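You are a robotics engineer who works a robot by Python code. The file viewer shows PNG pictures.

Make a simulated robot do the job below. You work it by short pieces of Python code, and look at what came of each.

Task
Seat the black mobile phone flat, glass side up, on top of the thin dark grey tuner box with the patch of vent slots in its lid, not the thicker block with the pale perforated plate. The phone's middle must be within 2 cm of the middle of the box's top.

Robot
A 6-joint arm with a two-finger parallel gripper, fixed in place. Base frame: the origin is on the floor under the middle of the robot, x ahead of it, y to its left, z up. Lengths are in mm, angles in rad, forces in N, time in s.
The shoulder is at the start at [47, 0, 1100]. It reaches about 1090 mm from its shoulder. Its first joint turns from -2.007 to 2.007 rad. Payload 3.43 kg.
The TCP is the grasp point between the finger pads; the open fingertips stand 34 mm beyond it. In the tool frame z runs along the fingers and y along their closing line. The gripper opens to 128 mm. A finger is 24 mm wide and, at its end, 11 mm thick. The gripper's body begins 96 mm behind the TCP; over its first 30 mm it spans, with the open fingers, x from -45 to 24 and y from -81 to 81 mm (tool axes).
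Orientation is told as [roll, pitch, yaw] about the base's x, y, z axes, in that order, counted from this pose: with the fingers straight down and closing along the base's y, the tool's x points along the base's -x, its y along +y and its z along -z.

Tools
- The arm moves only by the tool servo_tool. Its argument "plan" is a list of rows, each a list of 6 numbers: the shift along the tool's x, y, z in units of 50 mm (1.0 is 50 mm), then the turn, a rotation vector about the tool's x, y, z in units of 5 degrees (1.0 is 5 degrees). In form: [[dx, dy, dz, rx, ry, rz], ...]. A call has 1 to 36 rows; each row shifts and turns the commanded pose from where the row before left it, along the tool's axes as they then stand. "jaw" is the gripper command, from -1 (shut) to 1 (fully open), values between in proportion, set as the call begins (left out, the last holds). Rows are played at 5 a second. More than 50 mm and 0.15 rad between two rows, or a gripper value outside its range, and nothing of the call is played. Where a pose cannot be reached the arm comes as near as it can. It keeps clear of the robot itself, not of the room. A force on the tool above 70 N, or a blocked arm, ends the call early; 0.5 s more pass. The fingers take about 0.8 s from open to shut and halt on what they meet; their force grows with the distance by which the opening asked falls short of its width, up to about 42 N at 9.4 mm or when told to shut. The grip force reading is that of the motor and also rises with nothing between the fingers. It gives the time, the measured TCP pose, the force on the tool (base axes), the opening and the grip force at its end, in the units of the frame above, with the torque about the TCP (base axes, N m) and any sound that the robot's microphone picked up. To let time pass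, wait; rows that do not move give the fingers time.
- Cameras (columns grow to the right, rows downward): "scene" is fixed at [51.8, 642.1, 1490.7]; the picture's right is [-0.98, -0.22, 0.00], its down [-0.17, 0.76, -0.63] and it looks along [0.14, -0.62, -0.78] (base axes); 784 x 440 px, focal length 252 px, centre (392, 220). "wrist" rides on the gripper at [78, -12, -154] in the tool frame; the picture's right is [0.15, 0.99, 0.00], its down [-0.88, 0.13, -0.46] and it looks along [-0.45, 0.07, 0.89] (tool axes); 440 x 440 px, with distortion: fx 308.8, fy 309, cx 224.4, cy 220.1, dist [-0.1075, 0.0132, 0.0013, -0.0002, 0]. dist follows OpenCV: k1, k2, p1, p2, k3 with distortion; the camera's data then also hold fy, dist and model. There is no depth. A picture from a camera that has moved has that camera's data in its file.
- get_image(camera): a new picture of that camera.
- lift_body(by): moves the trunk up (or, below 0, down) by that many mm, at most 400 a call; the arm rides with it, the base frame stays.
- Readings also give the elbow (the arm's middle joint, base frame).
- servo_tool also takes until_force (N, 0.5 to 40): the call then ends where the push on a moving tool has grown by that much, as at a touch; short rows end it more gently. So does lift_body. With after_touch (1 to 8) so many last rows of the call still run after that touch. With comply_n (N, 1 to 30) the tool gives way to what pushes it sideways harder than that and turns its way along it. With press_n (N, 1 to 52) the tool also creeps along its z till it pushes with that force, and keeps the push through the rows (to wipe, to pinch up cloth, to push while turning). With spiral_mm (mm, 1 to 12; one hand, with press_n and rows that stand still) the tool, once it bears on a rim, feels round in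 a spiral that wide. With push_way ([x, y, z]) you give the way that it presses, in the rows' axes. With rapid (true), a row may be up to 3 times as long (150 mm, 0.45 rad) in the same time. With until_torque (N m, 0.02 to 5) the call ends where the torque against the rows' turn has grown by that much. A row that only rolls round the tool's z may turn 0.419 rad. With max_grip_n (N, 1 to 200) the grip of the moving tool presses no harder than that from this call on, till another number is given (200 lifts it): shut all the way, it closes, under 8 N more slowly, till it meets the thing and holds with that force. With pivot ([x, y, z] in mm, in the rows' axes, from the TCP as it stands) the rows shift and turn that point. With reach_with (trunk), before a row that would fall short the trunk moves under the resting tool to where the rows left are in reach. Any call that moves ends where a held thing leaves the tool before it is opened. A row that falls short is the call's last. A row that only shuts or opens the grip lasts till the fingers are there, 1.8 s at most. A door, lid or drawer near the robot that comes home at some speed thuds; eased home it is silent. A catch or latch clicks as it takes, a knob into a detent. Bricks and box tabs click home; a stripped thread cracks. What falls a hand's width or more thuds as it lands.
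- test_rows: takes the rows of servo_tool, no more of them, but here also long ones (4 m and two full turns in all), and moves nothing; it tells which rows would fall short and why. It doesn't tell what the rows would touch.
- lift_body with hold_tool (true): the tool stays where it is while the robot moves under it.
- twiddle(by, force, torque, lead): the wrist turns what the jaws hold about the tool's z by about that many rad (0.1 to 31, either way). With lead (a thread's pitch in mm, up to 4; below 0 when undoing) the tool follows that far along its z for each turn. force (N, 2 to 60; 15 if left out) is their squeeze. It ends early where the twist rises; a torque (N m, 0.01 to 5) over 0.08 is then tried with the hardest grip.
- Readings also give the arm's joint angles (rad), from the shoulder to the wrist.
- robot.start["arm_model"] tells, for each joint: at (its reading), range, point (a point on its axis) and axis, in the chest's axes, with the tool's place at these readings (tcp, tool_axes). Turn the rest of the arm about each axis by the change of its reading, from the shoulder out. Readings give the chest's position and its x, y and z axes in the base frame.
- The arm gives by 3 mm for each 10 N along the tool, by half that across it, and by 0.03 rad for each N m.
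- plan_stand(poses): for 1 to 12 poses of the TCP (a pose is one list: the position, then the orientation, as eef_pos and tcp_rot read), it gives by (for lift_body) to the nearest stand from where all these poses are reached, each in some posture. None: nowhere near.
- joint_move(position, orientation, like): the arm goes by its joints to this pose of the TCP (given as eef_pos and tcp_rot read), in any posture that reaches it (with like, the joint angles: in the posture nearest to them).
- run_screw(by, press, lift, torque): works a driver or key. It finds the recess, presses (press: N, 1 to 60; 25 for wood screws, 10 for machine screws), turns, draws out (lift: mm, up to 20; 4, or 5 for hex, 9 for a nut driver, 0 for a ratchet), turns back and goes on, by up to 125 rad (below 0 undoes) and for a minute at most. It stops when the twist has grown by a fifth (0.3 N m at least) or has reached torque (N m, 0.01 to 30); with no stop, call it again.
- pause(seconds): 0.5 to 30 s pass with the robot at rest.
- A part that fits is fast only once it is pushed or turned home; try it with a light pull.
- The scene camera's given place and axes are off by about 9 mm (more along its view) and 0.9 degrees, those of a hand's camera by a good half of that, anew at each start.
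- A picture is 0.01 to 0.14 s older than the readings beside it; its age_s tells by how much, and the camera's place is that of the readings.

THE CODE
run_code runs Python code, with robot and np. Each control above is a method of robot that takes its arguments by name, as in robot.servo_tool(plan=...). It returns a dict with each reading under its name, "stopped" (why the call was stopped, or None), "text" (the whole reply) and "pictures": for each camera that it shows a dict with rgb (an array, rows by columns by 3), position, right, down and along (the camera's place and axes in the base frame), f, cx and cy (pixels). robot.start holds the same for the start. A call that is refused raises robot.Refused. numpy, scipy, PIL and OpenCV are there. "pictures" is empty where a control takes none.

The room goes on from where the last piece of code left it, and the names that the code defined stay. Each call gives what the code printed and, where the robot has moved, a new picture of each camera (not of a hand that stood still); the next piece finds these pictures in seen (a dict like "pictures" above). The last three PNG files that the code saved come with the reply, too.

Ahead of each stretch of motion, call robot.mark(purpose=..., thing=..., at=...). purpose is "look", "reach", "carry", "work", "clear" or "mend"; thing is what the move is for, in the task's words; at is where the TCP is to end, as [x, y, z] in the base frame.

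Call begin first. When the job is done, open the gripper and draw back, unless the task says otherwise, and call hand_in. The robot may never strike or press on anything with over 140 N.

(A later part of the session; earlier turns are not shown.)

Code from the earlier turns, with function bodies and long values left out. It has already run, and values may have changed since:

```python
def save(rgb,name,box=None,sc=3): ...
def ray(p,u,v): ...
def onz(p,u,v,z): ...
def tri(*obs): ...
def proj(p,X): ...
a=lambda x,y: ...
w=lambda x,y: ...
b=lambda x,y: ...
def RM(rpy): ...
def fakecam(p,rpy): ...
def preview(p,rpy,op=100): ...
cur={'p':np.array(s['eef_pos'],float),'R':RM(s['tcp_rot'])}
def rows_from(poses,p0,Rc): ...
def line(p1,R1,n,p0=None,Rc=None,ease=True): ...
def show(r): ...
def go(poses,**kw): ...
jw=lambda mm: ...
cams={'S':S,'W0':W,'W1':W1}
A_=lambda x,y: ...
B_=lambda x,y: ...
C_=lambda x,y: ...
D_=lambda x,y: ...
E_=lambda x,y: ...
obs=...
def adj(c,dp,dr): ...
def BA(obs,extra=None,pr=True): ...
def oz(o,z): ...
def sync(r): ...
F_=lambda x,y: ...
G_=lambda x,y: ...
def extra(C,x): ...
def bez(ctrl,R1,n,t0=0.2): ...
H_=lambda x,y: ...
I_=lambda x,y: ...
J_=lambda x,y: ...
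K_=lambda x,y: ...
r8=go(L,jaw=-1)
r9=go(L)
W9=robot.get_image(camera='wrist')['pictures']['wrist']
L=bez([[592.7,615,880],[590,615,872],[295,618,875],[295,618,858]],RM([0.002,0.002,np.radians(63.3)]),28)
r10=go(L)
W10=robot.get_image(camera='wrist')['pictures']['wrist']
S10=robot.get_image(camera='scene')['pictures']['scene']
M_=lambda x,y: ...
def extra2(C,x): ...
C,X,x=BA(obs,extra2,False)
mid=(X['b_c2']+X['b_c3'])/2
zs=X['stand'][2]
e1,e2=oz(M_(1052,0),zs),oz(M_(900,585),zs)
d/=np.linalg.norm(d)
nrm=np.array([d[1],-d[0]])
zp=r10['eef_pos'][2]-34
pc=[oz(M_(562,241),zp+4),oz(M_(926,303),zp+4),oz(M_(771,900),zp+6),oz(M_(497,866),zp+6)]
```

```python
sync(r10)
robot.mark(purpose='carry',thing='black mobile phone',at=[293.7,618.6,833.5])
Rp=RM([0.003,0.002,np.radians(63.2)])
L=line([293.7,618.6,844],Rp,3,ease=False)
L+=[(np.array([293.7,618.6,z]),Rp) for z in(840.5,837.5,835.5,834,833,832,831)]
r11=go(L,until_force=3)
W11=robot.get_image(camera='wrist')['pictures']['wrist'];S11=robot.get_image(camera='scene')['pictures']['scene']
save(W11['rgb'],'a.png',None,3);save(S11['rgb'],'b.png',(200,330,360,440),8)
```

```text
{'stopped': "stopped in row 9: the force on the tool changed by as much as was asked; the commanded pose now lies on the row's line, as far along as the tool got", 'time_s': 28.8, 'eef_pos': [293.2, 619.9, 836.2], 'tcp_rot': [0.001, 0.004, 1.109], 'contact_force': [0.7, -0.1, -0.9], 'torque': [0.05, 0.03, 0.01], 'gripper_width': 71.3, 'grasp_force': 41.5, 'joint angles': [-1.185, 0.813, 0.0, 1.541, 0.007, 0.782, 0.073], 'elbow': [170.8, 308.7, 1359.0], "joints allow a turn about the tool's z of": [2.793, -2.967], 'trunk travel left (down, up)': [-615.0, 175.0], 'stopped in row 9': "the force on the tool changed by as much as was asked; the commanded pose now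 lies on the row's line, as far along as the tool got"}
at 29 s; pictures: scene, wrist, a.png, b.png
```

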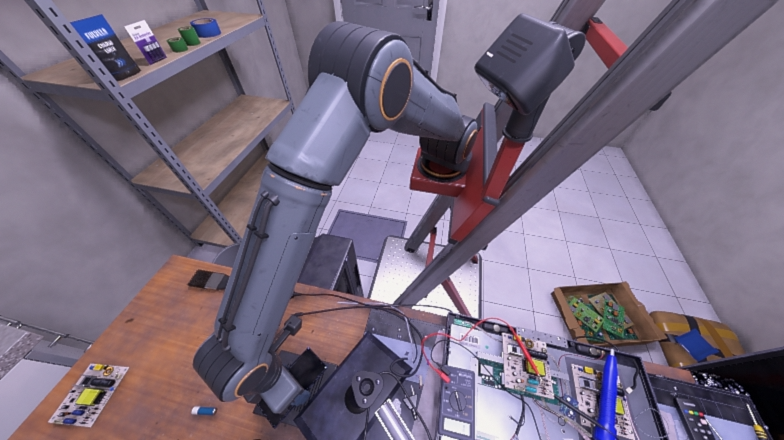

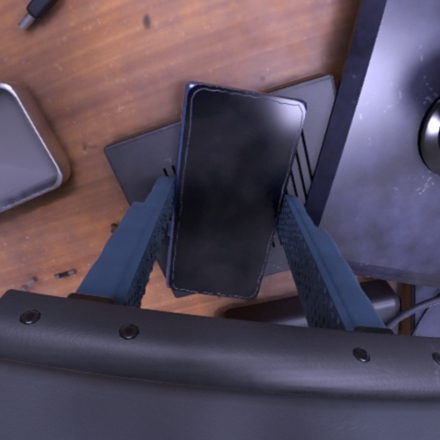

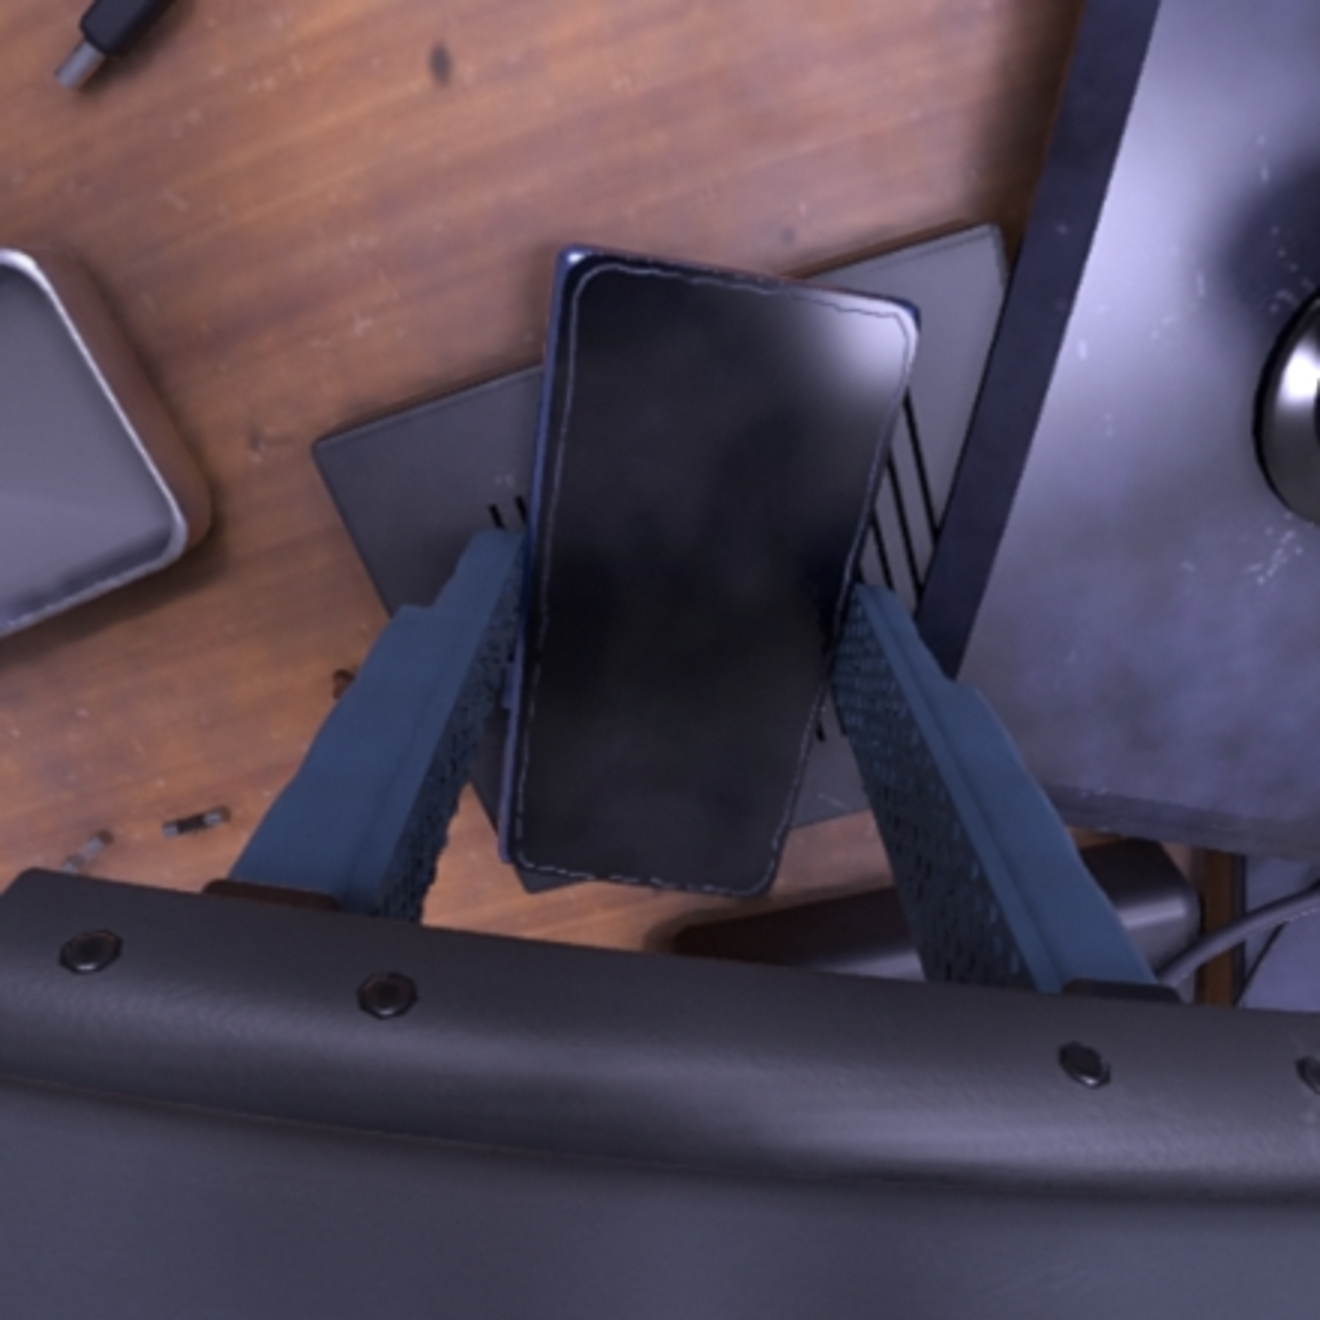

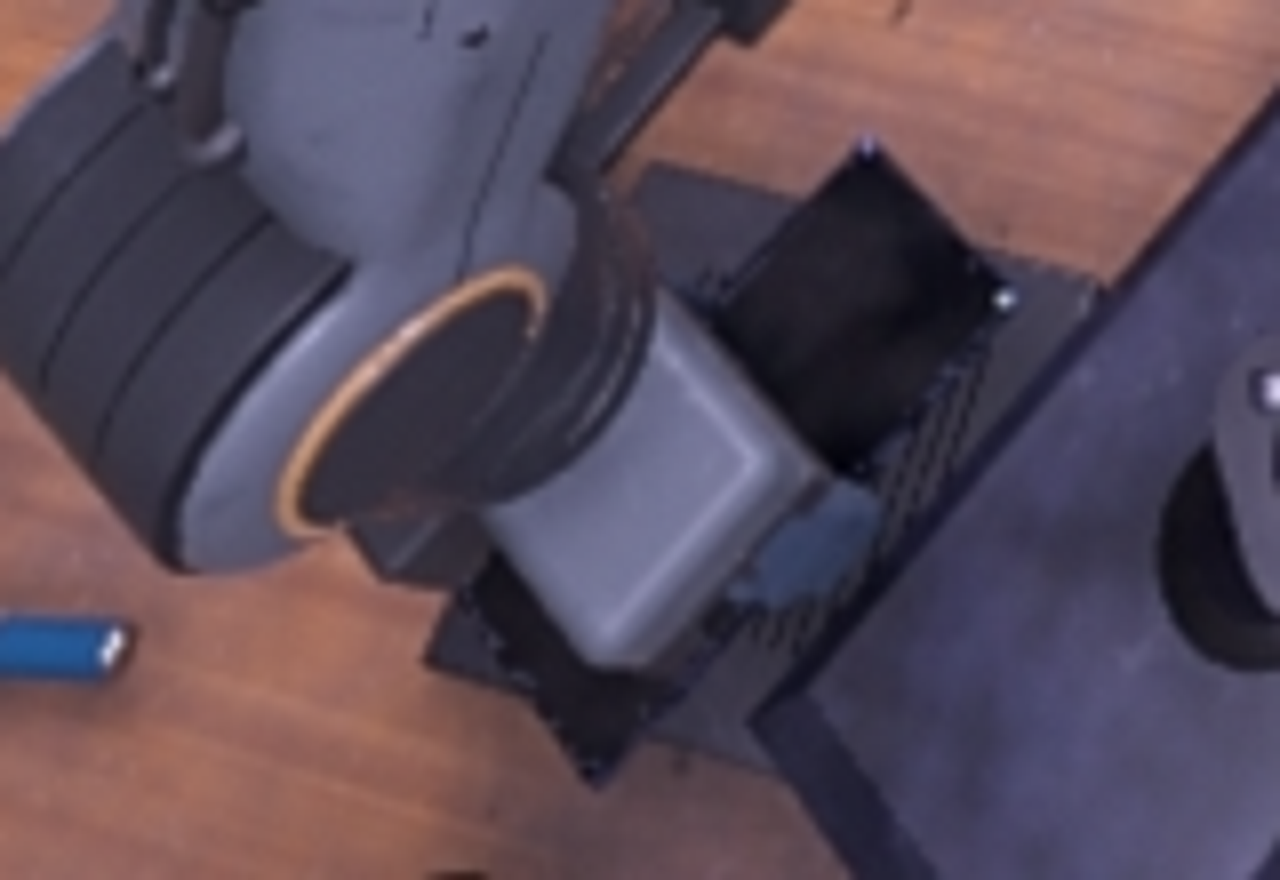

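```python
sync(r11)
robot.mark(purpose='clear',thing='black mobile phone',at=[293.2,619.9,875])
L=[(cur['p'],cur['R'])]*5+line(cur['p']+[0,0,40],cur['R'],5)
r12=go(L,jaw=jw(77.5))
W12=r12['pictures'].get('wrist')
if r12['stopped'] is None and r12['gripper_width']>75:
    sync(r12)
    robot.mark(purpose='clear',thing='black mobile phone',at=[345,590,985])
    r13=go(bez([[293,620,930],[345,590,985]],cur['R'],7),jaw=1)
W13=robot.get_image(camera='wrist')['pictures']['wrist'];S13=robot.get_image(camera='scene')['pictures']['scene']
save(W13['rgb'],'a.png',None,3);save(S13['rgb'],'b.png',(200,330,360,440),8)
```

```text
{'stopped': None, 'time_s': 32.5, 'eef_pos': [294.4, 620.7, 876.4], 'tcp_rot': [0.001, 0.005, 1.109], 'contact_force': [0.0, 0.5, -0.1], 'torque': [-0.01, 0.02, 0.02], 'gripper_width': 77.0, 'grasp_force': 0.1, 'joint angles': [-1.185, 0.756, 0.0, 1.538, 0.005, 0.845, 0.075], 'elbow': [167.8, 295.1, 1380.5], "joints allow a turn about the tool's z of": [2.793, -2.967], 'trunk travel left (down, up)': [-615.0, 175.0]}
{'stopped': None, 'time_s': 34.4, 'eef_pos': [345.9, 589.6, 983.3], 'tcp_rot': [-0.001, 0.005, 1.109], 'contact_force': [-0.2, 0.5, -0.3], 'torque': [0.0, -0.02, 0.0], 'gripper_width': 127.6, 'grasp_force': 0.0, 'joint angles': [-1.096, 0.606, 0.0, 1.513, 0.002, 1.019, -0.014], 'elbow': [170.8, 238.2, 1422.8], "joints allow a turn about the tool's z of": [2.967, -2.967], 'trunk travel left (down, up)': [-615.0, 175.0]}
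at 34 s; pictures: scene, wrist, a.png, b.png
```

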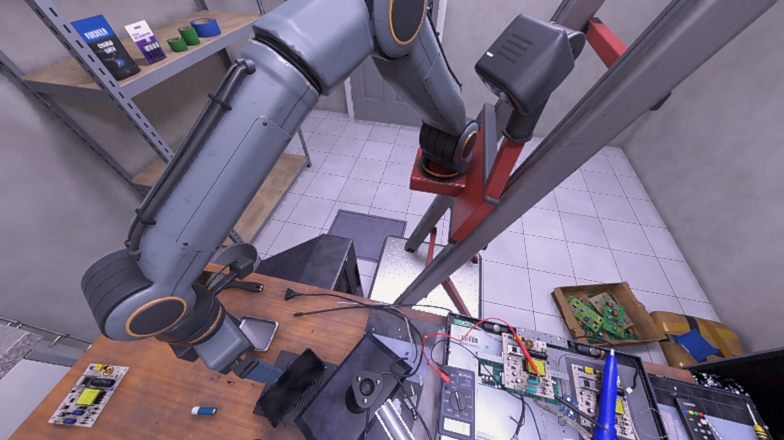

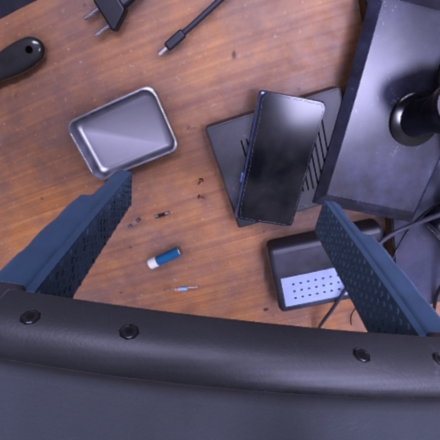

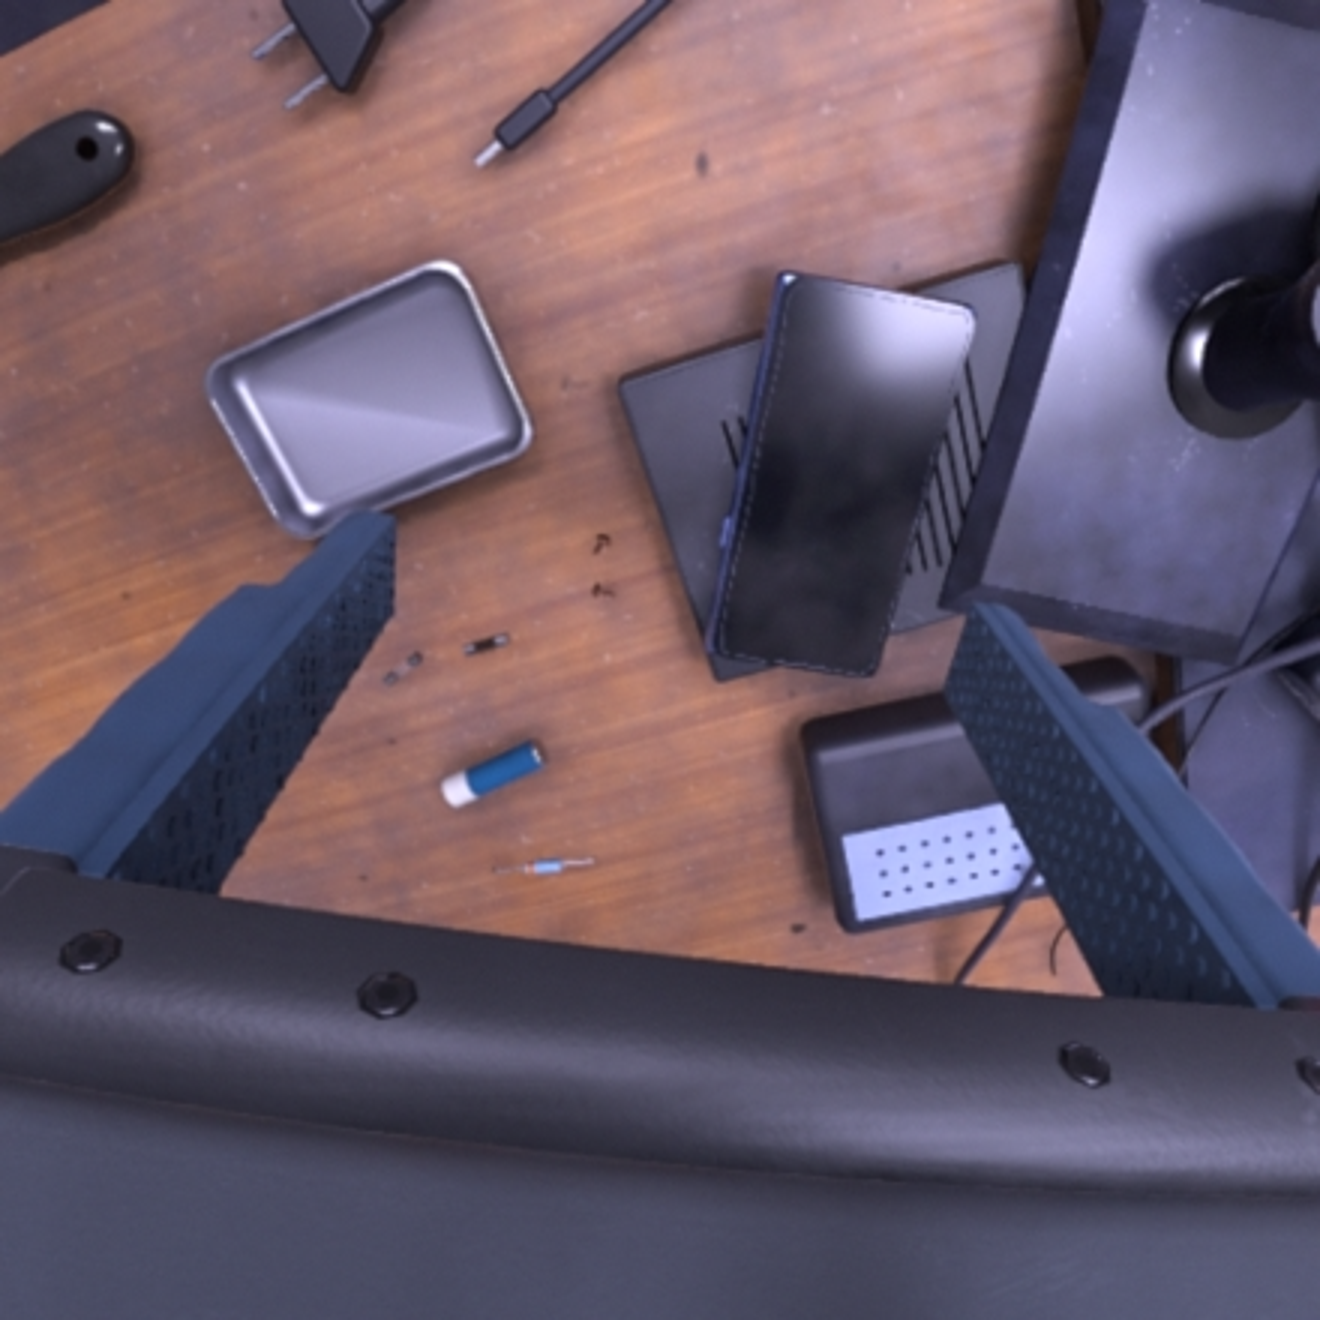

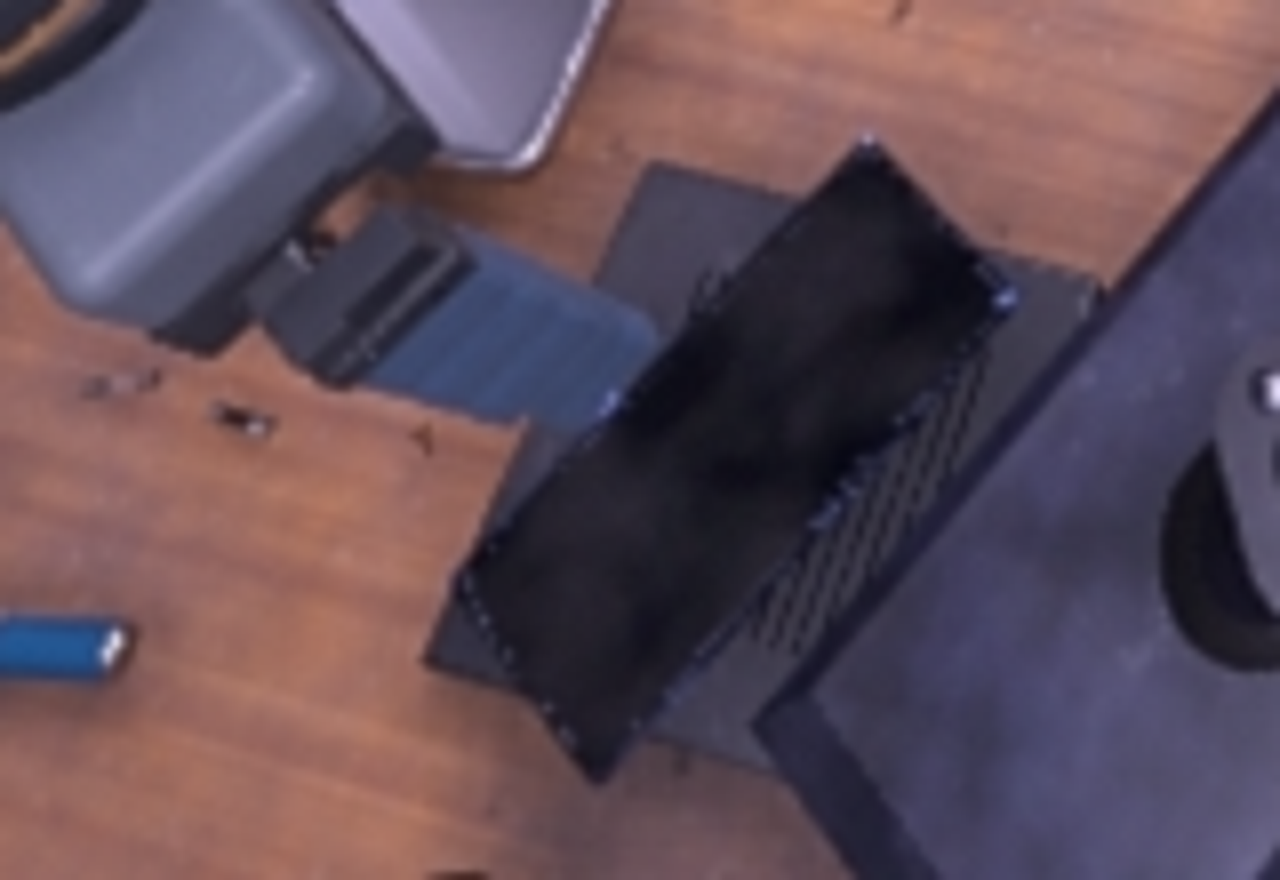

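```python
C['W13']=adj(W13,x[6:9],x[9:12]);N_=lambda a,b:('W13',a/3,b/3)
for f,bx,ph in((N_,[(1019,262),(718,682)],[(780,268),(979,306),(876,679),(702,652)]),(B_,[(1102,282),(423,660)],[(868,135),(1018,297),(598,788),(453,578)])):
    bm=np.mean([oz(f(*q),801) for q in bx],0);pm=np.mean([oz(f(*q),806) for q in ph],0)
    print(bm,pm,np.linalg.norm((bm-pm)[:2]).round(1))
```

```text
[283.55 622.85 801.  ] [293.175 619.35  806.   ] 10.2
[283.5 623.9 801. ] [294.425 619.775 806.   ] 11.7
at 34 s; pictures: none, as the robot has not moved
```

Request:
hand_in()

```text
Handed in.
```

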